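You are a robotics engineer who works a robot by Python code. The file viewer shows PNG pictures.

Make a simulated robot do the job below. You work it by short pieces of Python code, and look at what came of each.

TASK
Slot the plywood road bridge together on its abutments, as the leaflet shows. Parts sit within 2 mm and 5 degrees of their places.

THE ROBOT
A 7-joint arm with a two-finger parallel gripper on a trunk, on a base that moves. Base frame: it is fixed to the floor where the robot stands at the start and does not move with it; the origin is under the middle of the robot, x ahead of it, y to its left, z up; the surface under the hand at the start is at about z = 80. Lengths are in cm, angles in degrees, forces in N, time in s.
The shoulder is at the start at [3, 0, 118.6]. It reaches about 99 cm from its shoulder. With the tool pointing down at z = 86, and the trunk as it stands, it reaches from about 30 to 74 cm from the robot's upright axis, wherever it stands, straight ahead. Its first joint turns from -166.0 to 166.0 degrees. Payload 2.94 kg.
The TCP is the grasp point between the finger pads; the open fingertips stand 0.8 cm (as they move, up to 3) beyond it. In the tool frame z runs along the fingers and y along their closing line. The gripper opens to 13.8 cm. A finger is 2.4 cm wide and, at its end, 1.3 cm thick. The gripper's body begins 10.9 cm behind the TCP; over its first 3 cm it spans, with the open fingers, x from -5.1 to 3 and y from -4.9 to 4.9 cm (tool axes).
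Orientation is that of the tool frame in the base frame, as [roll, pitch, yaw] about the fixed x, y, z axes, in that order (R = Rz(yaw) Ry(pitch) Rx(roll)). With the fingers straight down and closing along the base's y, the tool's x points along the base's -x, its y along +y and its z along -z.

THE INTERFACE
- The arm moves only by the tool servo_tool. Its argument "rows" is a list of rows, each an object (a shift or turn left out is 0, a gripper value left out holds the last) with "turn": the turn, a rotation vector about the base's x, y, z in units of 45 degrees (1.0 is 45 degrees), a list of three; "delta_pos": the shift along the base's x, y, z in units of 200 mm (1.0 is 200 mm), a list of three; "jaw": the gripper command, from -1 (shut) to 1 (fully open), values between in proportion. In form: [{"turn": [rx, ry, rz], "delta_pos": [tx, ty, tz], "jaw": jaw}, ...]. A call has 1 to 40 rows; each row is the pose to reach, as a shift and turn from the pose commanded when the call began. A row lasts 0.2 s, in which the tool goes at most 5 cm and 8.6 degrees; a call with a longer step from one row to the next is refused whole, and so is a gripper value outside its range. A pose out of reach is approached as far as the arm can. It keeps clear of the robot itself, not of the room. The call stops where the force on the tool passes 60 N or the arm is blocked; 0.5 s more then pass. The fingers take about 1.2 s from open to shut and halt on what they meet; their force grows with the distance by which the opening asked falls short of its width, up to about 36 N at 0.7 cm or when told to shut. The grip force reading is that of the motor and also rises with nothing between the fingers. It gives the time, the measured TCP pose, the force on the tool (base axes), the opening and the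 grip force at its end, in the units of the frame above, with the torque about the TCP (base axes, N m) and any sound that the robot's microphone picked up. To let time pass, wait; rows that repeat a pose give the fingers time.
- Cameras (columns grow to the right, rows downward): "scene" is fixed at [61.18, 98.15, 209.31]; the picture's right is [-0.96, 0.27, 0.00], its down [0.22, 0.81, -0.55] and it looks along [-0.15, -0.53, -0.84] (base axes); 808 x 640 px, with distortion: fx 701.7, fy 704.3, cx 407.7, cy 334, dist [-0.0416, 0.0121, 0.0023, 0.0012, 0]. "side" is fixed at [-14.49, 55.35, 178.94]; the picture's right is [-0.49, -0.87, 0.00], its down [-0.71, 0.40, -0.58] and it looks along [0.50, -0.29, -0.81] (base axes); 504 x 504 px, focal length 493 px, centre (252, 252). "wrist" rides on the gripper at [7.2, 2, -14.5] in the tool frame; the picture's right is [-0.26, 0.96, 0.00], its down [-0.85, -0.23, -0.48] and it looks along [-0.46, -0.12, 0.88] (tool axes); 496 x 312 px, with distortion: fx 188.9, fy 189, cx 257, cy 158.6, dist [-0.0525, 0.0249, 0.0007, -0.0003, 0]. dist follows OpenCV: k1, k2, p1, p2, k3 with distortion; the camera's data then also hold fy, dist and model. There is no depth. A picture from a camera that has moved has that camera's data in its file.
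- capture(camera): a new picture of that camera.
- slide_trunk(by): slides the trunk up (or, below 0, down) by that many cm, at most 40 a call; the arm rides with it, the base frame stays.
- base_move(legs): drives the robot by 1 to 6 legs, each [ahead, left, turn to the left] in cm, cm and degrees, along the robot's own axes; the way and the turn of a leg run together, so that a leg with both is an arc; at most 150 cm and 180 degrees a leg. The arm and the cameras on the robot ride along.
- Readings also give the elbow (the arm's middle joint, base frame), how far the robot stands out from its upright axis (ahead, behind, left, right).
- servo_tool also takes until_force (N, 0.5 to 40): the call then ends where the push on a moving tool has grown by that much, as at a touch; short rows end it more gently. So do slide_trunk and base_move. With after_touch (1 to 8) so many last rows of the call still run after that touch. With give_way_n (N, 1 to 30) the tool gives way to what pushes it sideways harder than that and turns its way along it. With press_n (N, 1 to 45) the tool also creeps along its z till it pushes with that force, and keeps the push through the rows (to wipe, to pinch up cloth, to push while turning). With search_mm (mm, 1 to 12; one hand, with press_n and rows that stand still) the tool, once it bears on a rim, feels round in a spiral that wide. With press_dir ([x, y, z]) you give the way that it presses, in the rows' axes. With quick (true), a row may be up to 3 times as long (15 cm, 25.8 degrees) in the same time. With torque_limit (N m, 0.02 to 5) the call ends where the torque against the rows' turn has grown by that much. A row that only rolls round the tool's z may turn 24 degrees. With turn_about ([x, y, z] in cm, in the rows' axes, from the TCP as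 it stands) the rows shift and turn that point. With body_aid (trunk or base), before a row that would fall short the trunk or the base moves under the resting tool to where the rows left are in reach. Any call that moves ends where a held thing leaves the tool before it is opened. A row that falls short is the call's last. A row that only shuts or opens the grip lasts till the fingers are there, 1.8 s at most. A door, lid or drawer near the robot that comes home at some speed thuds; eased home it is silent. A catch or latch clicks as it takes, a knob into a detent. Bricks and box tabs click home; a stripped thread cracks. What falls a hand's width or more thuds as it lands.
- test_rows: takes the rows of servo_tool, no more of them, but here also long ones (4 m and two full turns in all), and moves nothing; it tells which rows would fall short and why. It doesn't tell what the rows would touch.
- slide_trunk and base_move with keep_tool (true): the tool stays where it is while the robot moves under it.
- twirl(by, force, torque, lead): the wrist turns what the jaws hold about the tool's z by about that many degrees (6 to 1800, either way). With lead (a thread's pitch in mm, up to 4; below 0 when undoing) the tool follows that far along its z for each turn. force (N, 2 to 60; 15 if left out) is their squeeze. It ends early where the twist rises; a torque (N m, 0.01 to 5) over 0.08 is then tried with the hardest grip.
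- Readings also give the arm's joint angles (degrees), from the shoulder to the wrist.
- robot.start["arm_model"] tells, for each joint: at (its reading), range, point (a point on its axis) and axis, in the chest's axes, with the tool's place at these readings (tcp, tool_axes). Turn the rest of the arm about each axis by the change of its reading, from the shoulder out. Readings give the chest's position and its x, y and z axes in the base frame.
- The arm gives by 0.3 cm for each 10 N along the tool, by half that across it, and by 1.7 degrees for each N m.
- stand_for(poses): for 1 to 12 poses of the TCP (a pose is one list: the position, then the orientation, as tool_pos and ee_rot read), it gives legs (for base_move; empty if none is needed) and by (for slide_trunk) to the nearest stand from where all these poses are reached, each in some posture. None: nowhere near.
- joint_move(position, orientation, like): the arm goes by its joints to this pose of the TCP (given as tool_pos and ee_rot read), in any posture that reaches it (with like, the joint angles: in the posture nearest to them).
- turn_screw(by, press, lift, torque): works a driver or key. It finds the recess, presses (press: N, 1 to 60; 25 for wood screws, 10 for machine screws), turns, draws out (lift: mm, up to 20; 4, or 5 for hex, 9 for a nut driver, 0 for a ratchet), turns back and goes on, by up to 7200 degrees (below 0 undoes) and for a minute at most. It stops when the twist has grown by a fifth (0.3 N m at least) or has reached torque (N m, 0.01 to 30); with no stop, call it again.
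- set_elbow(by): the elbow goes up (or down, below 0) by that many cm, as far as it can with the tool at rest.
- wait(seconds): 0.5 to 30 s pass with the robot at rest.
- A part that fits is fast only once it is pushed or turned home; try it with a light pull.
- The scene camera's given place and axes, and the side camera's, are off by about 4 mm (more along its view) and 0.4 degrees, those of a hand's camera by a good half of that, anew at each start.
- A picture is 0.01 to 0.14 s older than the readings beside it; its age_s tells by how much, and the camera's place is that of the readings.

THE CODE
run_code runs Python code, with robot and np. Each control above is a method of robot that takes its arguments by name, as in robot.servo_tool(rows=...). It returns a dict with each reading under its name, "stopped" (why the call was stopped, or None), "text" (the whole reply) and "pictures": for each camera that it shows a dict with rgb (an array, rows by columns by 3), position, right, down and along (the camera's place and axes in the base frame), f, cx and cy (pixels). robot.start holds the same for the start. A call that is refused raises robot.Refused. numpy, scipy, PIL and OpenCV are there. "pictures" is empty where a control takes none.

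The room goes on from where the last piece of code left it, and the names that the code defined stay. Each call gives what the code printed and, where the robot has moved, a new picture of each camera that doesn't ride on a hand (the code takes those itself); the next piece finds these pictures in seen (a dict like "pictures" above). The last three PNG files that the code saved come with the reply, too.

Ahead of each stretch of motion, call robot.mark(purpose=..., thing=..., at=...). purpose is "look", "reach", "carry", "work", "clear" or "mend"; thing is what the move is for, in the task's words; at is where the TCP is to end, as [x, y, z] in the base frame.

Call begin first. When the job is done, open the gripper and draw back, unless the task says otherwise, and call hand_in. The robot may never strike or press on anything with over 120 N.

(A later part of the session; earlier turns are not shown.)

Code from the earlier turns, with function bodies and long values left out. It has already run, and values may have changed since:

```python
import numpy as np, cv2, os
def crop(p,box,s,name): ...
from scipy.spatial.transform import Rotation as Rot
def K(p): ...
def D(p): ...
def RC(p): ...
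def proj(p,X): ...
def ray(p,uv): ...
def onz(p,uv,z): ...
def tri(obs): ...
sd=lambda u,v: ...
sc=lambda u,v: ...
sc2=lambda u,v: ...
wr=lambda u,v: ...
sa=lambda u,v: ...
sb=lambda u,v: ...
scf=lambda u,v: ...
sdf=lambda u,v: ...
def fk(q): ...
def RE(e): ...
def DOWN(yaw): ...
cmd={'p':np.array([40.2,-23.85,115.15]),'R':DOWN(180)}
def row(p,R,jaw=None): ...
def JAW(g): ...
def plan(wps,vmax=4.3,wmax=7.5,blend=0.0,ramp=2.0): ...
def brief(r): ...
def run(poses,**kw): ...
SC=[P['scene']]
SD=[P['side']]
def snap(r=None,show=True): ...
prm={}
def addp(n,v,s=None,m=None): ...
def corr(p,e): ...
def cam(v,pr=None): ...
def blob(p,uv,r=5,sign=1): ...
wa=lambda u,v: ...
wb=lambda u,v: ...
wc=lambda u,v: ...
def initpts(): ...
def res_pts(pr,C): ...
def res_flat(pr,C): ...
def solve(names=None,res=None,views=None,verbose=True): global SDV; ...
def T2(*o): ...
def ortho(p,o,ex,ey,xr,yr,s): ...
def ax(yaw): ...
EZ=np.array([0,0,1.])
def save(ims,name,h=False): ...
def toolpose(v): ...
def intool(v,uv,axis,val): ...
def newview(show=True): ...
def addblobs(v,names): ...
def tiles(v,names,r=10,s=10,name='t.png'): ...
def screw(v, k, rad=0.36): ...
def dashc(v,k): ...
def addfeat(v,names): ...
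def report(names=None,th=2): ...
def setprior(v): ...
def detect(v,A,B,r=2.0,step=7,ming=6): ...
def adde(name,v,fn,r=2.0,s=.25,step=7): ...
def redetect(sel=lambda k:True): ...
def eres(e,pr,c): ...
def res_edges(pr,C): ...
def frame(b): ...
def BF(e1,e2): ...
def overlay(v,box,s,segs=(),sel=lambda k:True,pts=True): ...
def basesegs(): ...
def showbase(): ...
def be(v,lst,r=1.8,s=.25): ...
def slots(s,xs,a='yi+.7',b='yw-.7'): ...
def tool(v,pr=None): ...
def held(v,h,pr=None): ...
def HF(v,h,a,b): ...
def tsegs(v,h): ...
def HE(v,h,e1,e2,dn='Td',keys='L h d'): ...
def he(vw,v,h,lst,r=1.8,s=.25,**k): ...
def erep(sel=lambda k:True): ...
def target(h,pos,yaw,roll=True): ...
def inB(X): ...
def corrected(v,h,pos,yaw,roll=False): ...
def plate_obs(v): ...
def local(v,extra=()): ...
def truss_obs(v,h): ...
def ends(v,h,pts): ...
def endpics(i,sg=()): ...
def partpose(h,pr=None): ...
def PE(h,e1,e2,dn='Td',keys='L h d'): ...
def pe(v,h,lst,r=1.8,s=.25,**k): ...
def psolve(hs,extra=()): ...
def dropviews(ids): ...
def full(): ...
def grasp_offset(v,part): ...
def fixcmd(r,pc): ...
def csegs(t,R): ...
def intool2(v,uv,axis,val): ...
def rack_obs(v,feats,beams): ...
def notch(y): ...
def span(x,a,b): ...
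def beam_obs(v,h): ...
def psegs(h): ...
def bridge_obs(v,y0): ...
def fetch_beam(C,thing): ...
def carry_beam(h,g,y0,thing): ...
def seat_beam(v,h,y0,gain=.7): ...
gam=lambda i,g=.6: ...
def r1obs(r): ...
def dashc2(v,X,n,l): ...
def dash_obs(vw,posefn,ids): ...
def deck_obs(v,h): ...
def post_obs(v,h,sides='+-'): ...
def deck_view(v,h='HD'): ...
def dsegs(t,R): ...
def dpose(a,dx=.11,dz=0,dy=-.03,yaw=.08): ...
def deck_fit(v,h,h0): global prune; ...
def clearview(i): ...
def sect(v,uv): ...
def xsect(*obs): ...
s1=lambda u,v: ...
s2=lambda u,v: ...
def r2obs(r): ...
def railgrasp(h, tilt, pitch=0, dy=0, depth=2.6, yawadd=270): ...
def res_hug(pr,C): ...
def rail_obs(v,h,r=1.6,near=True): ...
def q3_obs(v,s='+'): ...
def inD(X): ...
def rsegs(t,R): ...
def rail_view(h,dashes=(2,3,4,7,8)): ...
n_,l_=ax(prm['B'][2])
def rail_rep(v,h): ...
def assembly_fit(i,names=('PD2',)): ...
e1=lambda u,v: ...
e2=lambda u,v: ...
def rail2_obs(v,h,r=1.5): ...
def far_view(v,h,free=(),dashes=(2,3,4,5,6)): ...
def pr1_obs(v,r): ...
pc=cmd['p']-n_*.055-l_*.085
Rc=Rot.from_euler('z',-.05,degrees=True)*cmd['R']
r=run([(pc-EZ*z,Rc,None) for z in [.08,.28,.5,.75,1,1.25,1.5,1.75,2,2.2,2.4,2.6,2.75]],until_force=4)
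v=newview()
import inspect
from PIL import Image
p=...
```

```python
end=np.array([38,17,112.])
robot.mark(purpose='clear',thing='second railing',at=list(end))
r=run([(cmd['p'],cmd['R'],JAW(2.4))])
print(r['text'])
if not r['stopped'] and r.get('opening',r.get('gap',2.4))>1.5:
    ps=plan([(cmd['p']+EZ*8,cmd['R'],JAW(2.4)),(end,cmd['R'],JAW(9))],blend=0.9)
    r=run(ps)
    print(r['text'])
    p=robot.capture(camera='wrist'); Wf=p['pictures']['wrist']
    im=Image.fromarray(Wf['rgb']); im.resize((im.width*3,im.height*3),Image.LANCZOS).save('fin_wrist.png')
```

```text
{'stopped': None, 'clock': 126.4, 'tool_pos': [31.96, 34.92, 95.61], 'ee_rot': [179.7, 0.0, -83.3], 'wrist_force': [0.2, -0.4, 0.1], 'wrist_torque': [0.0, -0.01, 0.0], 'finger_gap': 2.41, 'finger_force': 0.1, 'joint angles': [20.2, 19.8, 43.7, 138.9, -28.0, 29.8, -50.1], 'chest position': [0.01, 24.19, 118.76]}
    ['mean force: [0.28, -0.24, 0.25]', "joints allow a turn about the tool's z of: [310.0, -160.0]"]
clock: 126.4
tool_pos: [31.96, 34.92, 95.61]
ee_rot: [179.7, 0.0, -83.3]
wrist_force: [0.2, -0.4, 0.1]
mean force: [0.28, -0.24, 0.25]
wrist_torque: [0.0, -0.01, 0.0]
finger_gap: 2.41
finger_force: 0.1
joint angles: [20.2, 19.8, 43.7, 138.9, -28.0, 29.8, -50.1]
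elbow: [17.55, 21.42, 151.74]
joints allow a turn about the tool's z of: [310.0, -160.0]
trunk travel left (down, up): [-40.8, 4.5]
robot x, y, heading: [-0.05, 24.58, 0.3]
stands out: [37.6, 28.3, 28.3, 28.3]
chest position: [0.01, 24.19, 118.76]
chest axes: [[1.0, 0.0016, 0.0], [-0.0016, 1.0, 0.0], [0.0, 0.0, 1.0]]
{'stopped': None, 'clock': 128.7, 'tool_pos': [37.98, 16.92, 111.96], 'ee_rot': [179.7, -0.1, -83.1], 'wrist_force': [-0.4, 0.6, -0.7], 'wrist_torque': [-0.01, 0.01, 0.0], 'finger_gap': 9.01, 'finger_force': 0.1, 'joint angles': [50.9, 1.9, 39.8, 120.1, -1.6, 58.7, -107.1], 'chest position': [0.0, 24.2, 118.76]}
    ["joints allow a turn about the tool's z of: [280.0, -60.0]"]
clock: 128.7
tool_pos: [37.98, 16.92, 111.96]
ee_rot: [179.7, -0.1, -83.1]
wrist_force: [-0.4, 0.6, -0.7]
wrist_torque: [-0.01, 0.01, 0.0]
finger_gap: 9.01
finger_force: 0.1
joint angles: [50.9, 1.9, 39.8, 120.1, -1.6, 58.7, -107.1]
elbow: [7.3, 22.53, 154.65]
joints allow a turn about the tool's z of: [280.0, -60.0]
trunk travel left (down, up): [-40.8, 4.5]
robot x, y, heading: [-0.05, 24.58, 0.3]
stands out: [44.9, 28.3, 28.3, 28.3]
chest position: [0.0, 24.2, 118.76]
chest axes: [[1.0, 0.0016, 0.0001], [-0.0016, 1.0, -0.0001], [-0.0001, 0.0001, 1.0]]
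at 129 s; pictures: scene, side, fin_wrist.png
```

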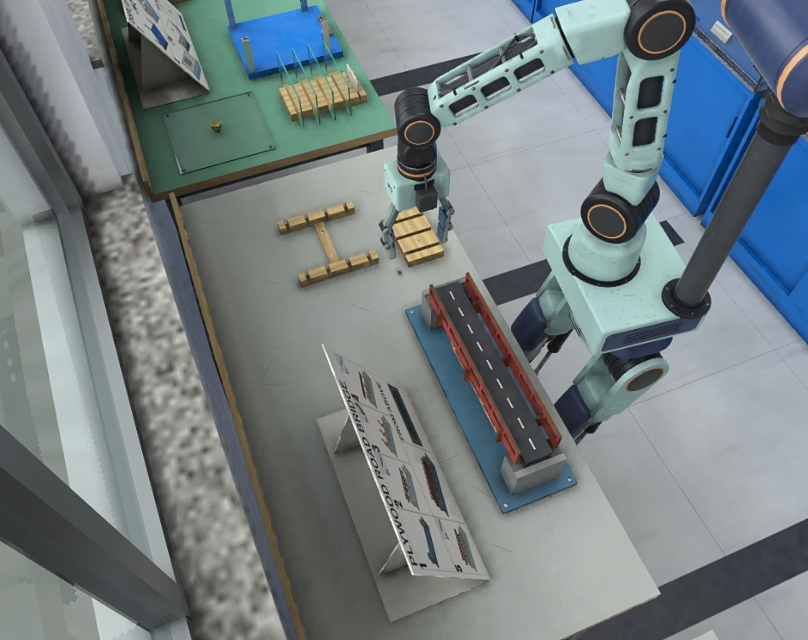

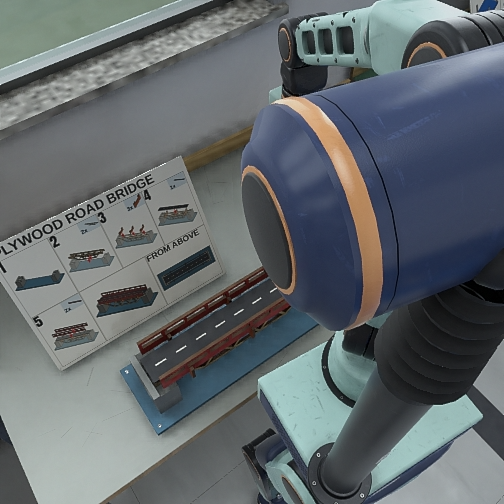

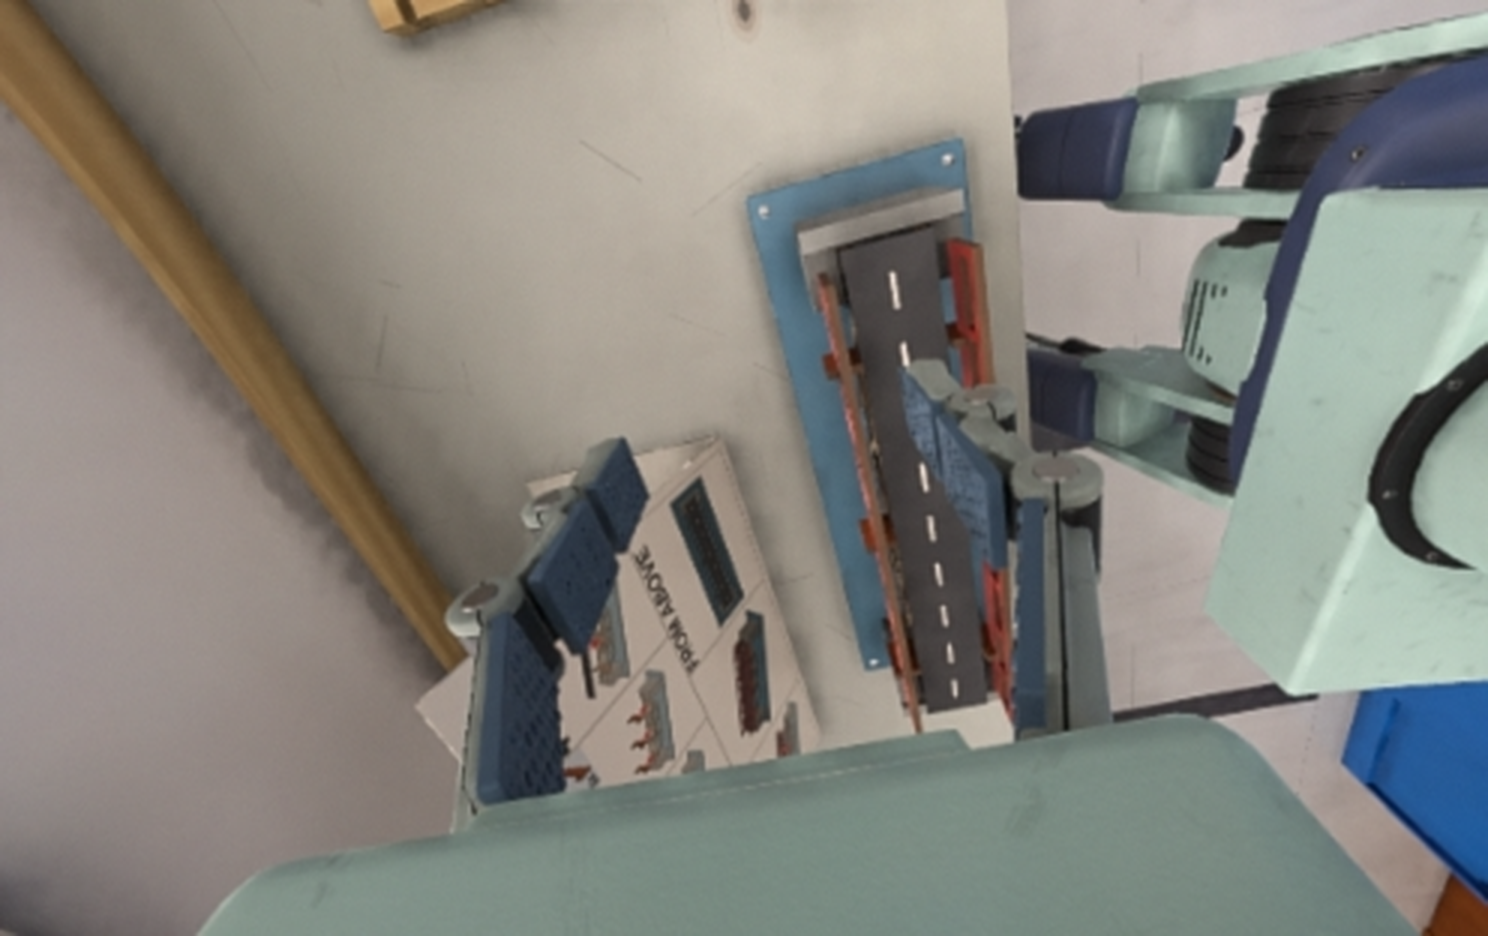

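```python
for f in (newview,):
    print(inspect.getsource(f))
def avg(c,n=6):
    return np.mean([robot.capture(camera=c)['pictures'][c]['rgb'].astype(float) for _ in range(n)],0).astype(np.uint8)
scf=avg('scene'); sdf=avg('side')
Image.fromarray(scf).crop((390,255,600,525)).resize((1050,1350),Image.LANCZOS).save('f_scene.png')
Image.fromarray(sdf).crop((80,235,320,445)).resize((1440,1260),Image.LANCZOS).save('f_side.png')
s0=robot.start['pictures']['scene']['rgb']
Image.fromarray(np.hstack([s0,scf])).save('f_cmp.png')
print(list(SC.keys())[-5:], list(SD.keys())[-5:])
```

```text
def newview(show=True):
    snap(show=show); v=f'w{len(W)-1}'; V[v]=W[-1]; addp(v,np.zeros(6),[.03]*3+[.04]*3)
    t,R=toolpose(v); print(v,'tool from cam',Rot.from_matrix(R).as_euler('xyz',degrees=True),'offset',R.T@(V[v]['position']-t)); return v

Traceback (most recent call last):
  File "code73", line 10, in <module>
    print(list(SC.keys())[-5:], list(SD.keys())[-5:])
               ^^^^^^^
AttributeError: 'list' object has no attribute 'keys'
at 129 s; pictures: f_scene.png, f_side.png, f_cmp.png
```

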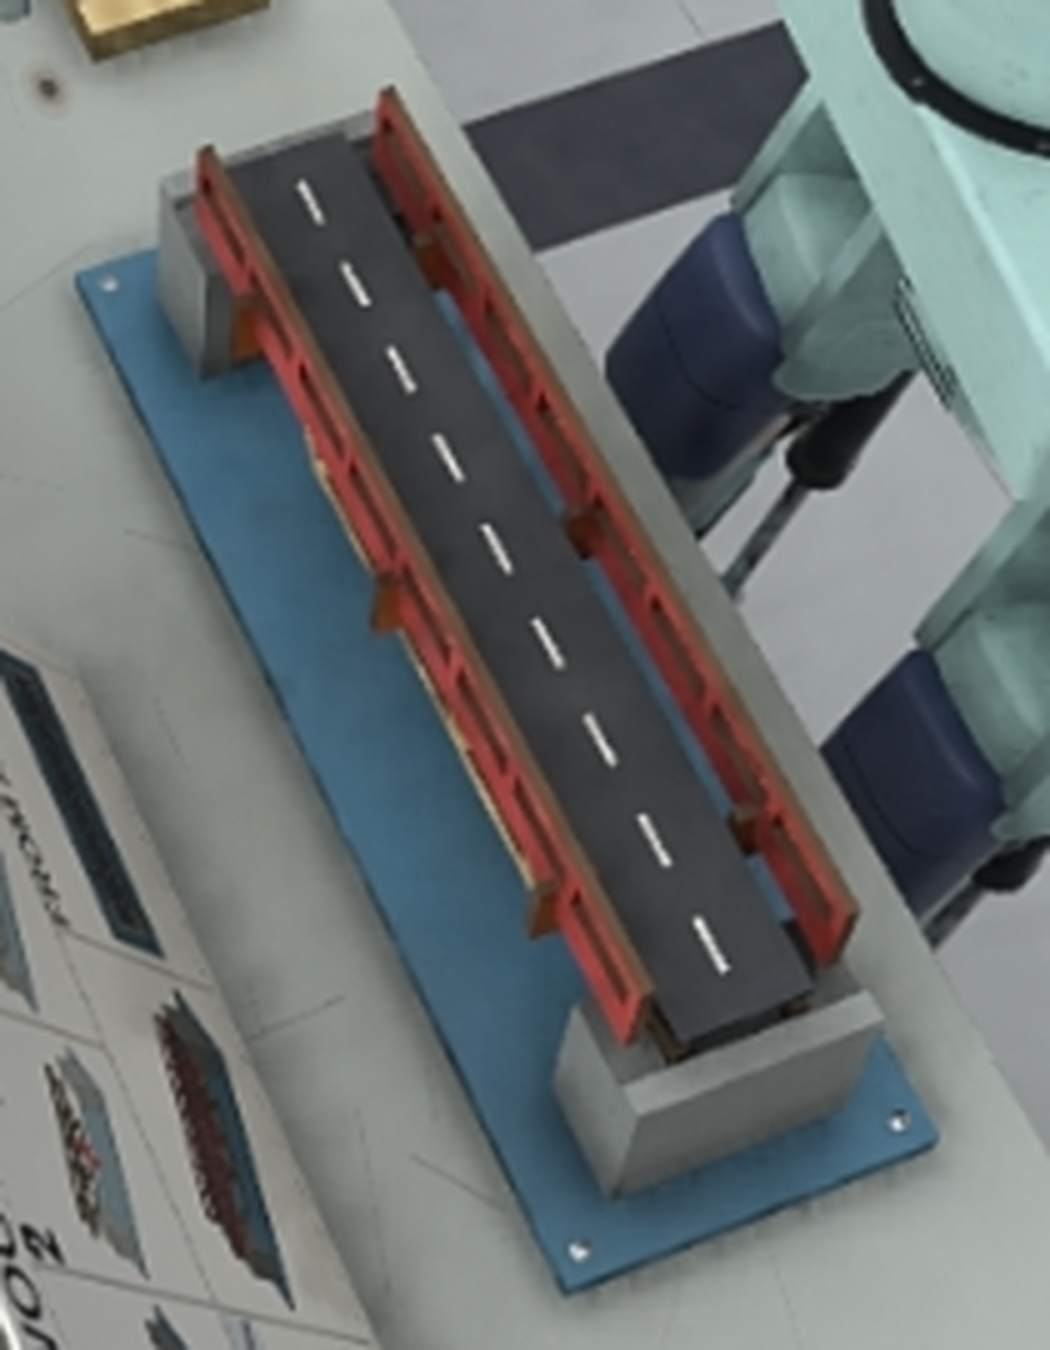

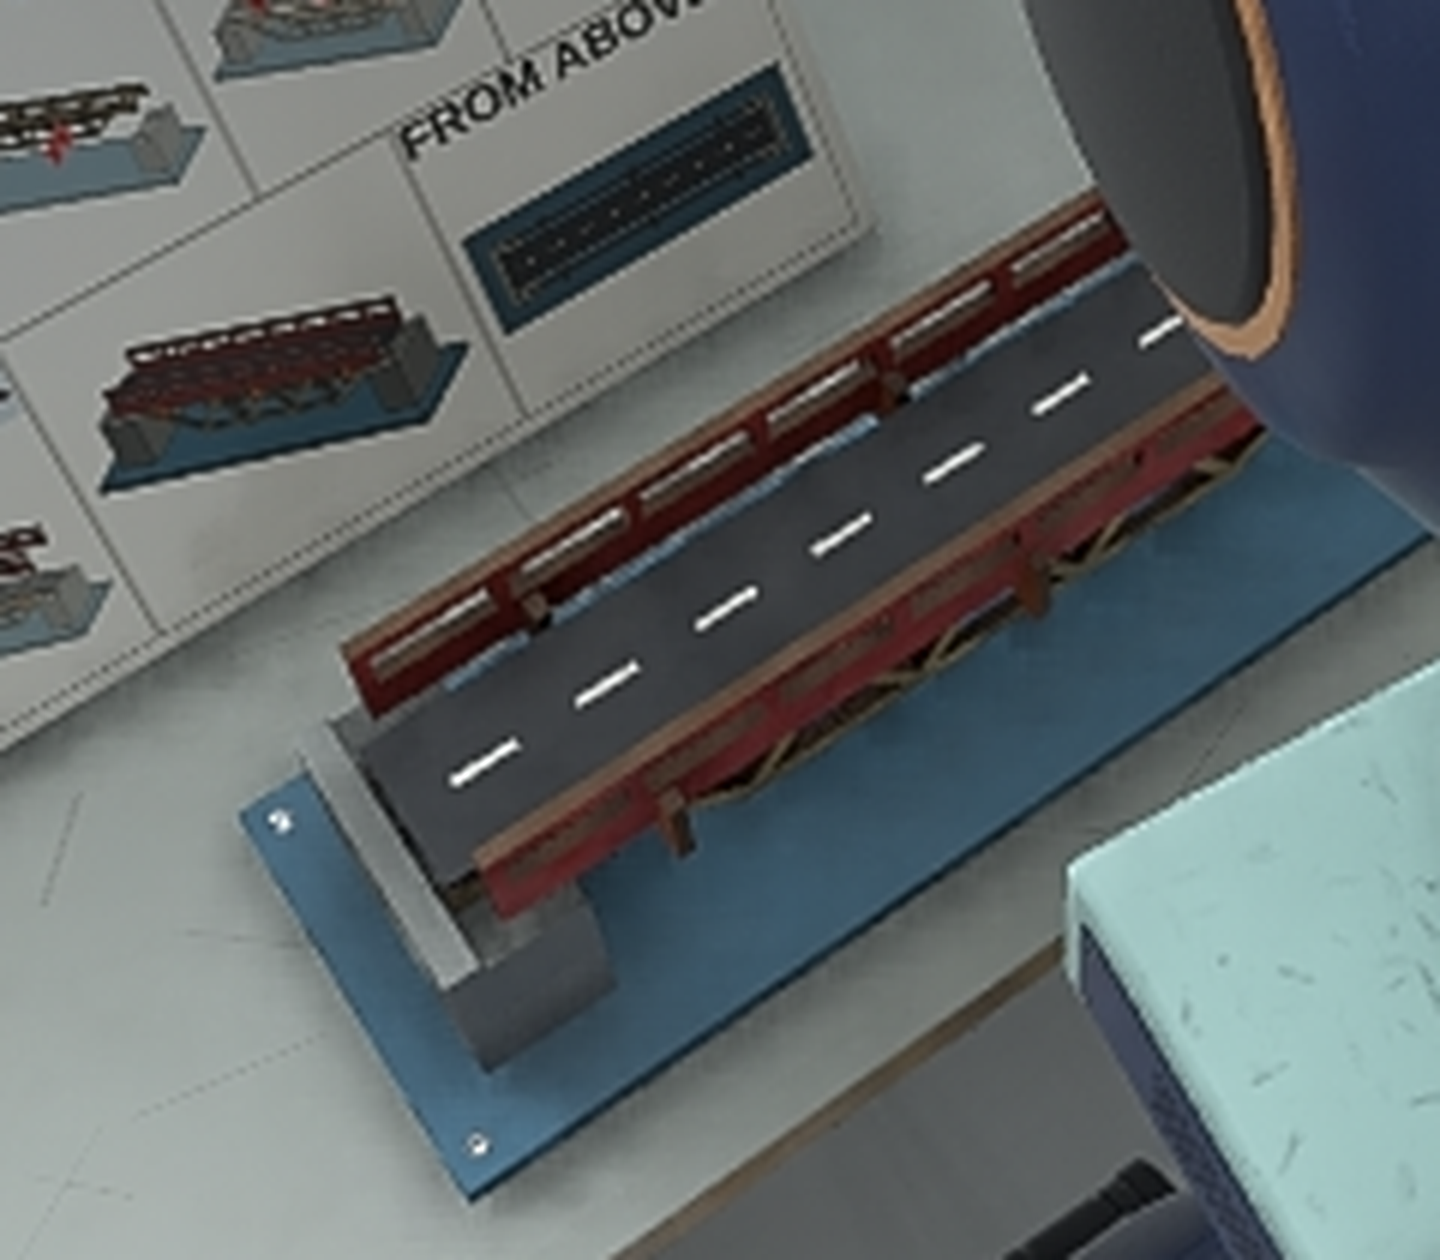

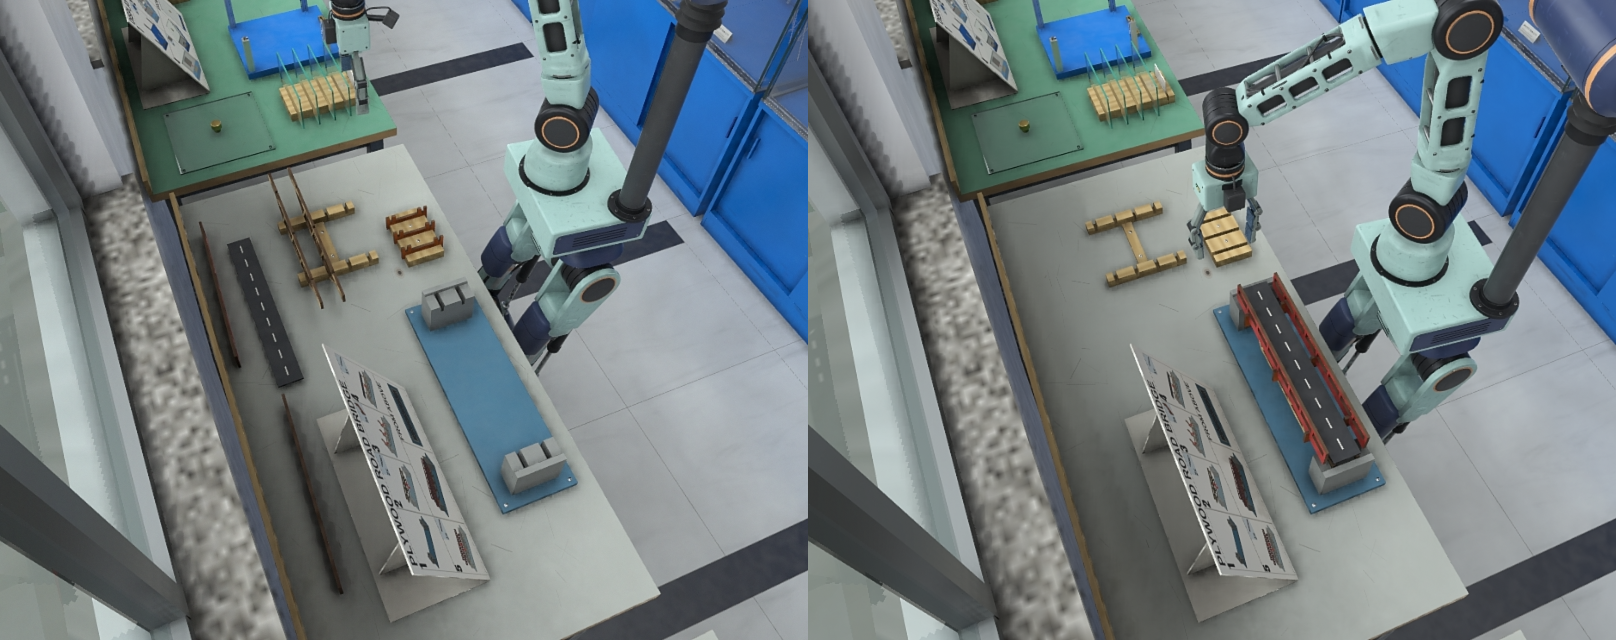

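```python
import cv2
def shift(a,b,box):
    x0,y0,x1,y1=box
    A=cv2.cvtColor(a.astype(np.uint8),cv2.COLOR_RGB2GRAY).astype(np.float32); Bm=cv2.cvtColor(b.astype(np.uint8),cv2.COLOR_RGB2GRAY).astype(np.float32)
    M=np.array([[1,0,x0],[0,1,y0]],np.float32)
    cc,M=cv2.findTransformECC(A[y0:y1,x0:x1].copy(),Bm,M,cv2.MOTION_TRANSLATION,(3,100,1e-6),None,1)
    return np.round([M[0,2]-x0,M[1,2]-y0,cc],2)
sdb=SD[-1]['rgb']; scb=SC[-1]['rgb']
print('side (1 px ~ 1.9 mm)')
for n,b in dict(far_rail_end=(133,330,162,348),far_rail_mid=(165,308,200,326),deck=(150,342,190,370),near_rail=(156,370,186,392),plate=(115,360,135,385)).items():
    print(n,shift(sdb,sdf,b))
print('scene (1 px ~ 1.9 mm)')
for n,b in dict(far_rail_end=(503,440,522,466),far_rail_other=(426,281,438,300),deck=(514,414,540,452),near_rail=(548,420,565,450),plate=(497,495,520,517)).items():
    print(n,shift(scb,scf,b))
```

```text
side (1 px ~ 1.9 mm)
far_rail_end [0.07 0.04 0.99]
far_rail_mid [0.13 0.02 0.98]
deck [ 0. -0.  1.]
near_rail [0.05 0.05 0.99]
plate [ 0. -0.  1.]
scene (1 px ~ 1.9 mm)
far_rail_end [0.15 0.06 0.99]
far_rail_other [ 0.11 -0.1   1.  ]
deck [-0.01 -0.01  1.  ]
near_rail [0.03 0.   1.  ]
plate [-0.01 -0.02  1.  ]
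at 129 s; pictures: none, as the robot has not moved
```

Request:
hand_in()

```text
Handed in.
```

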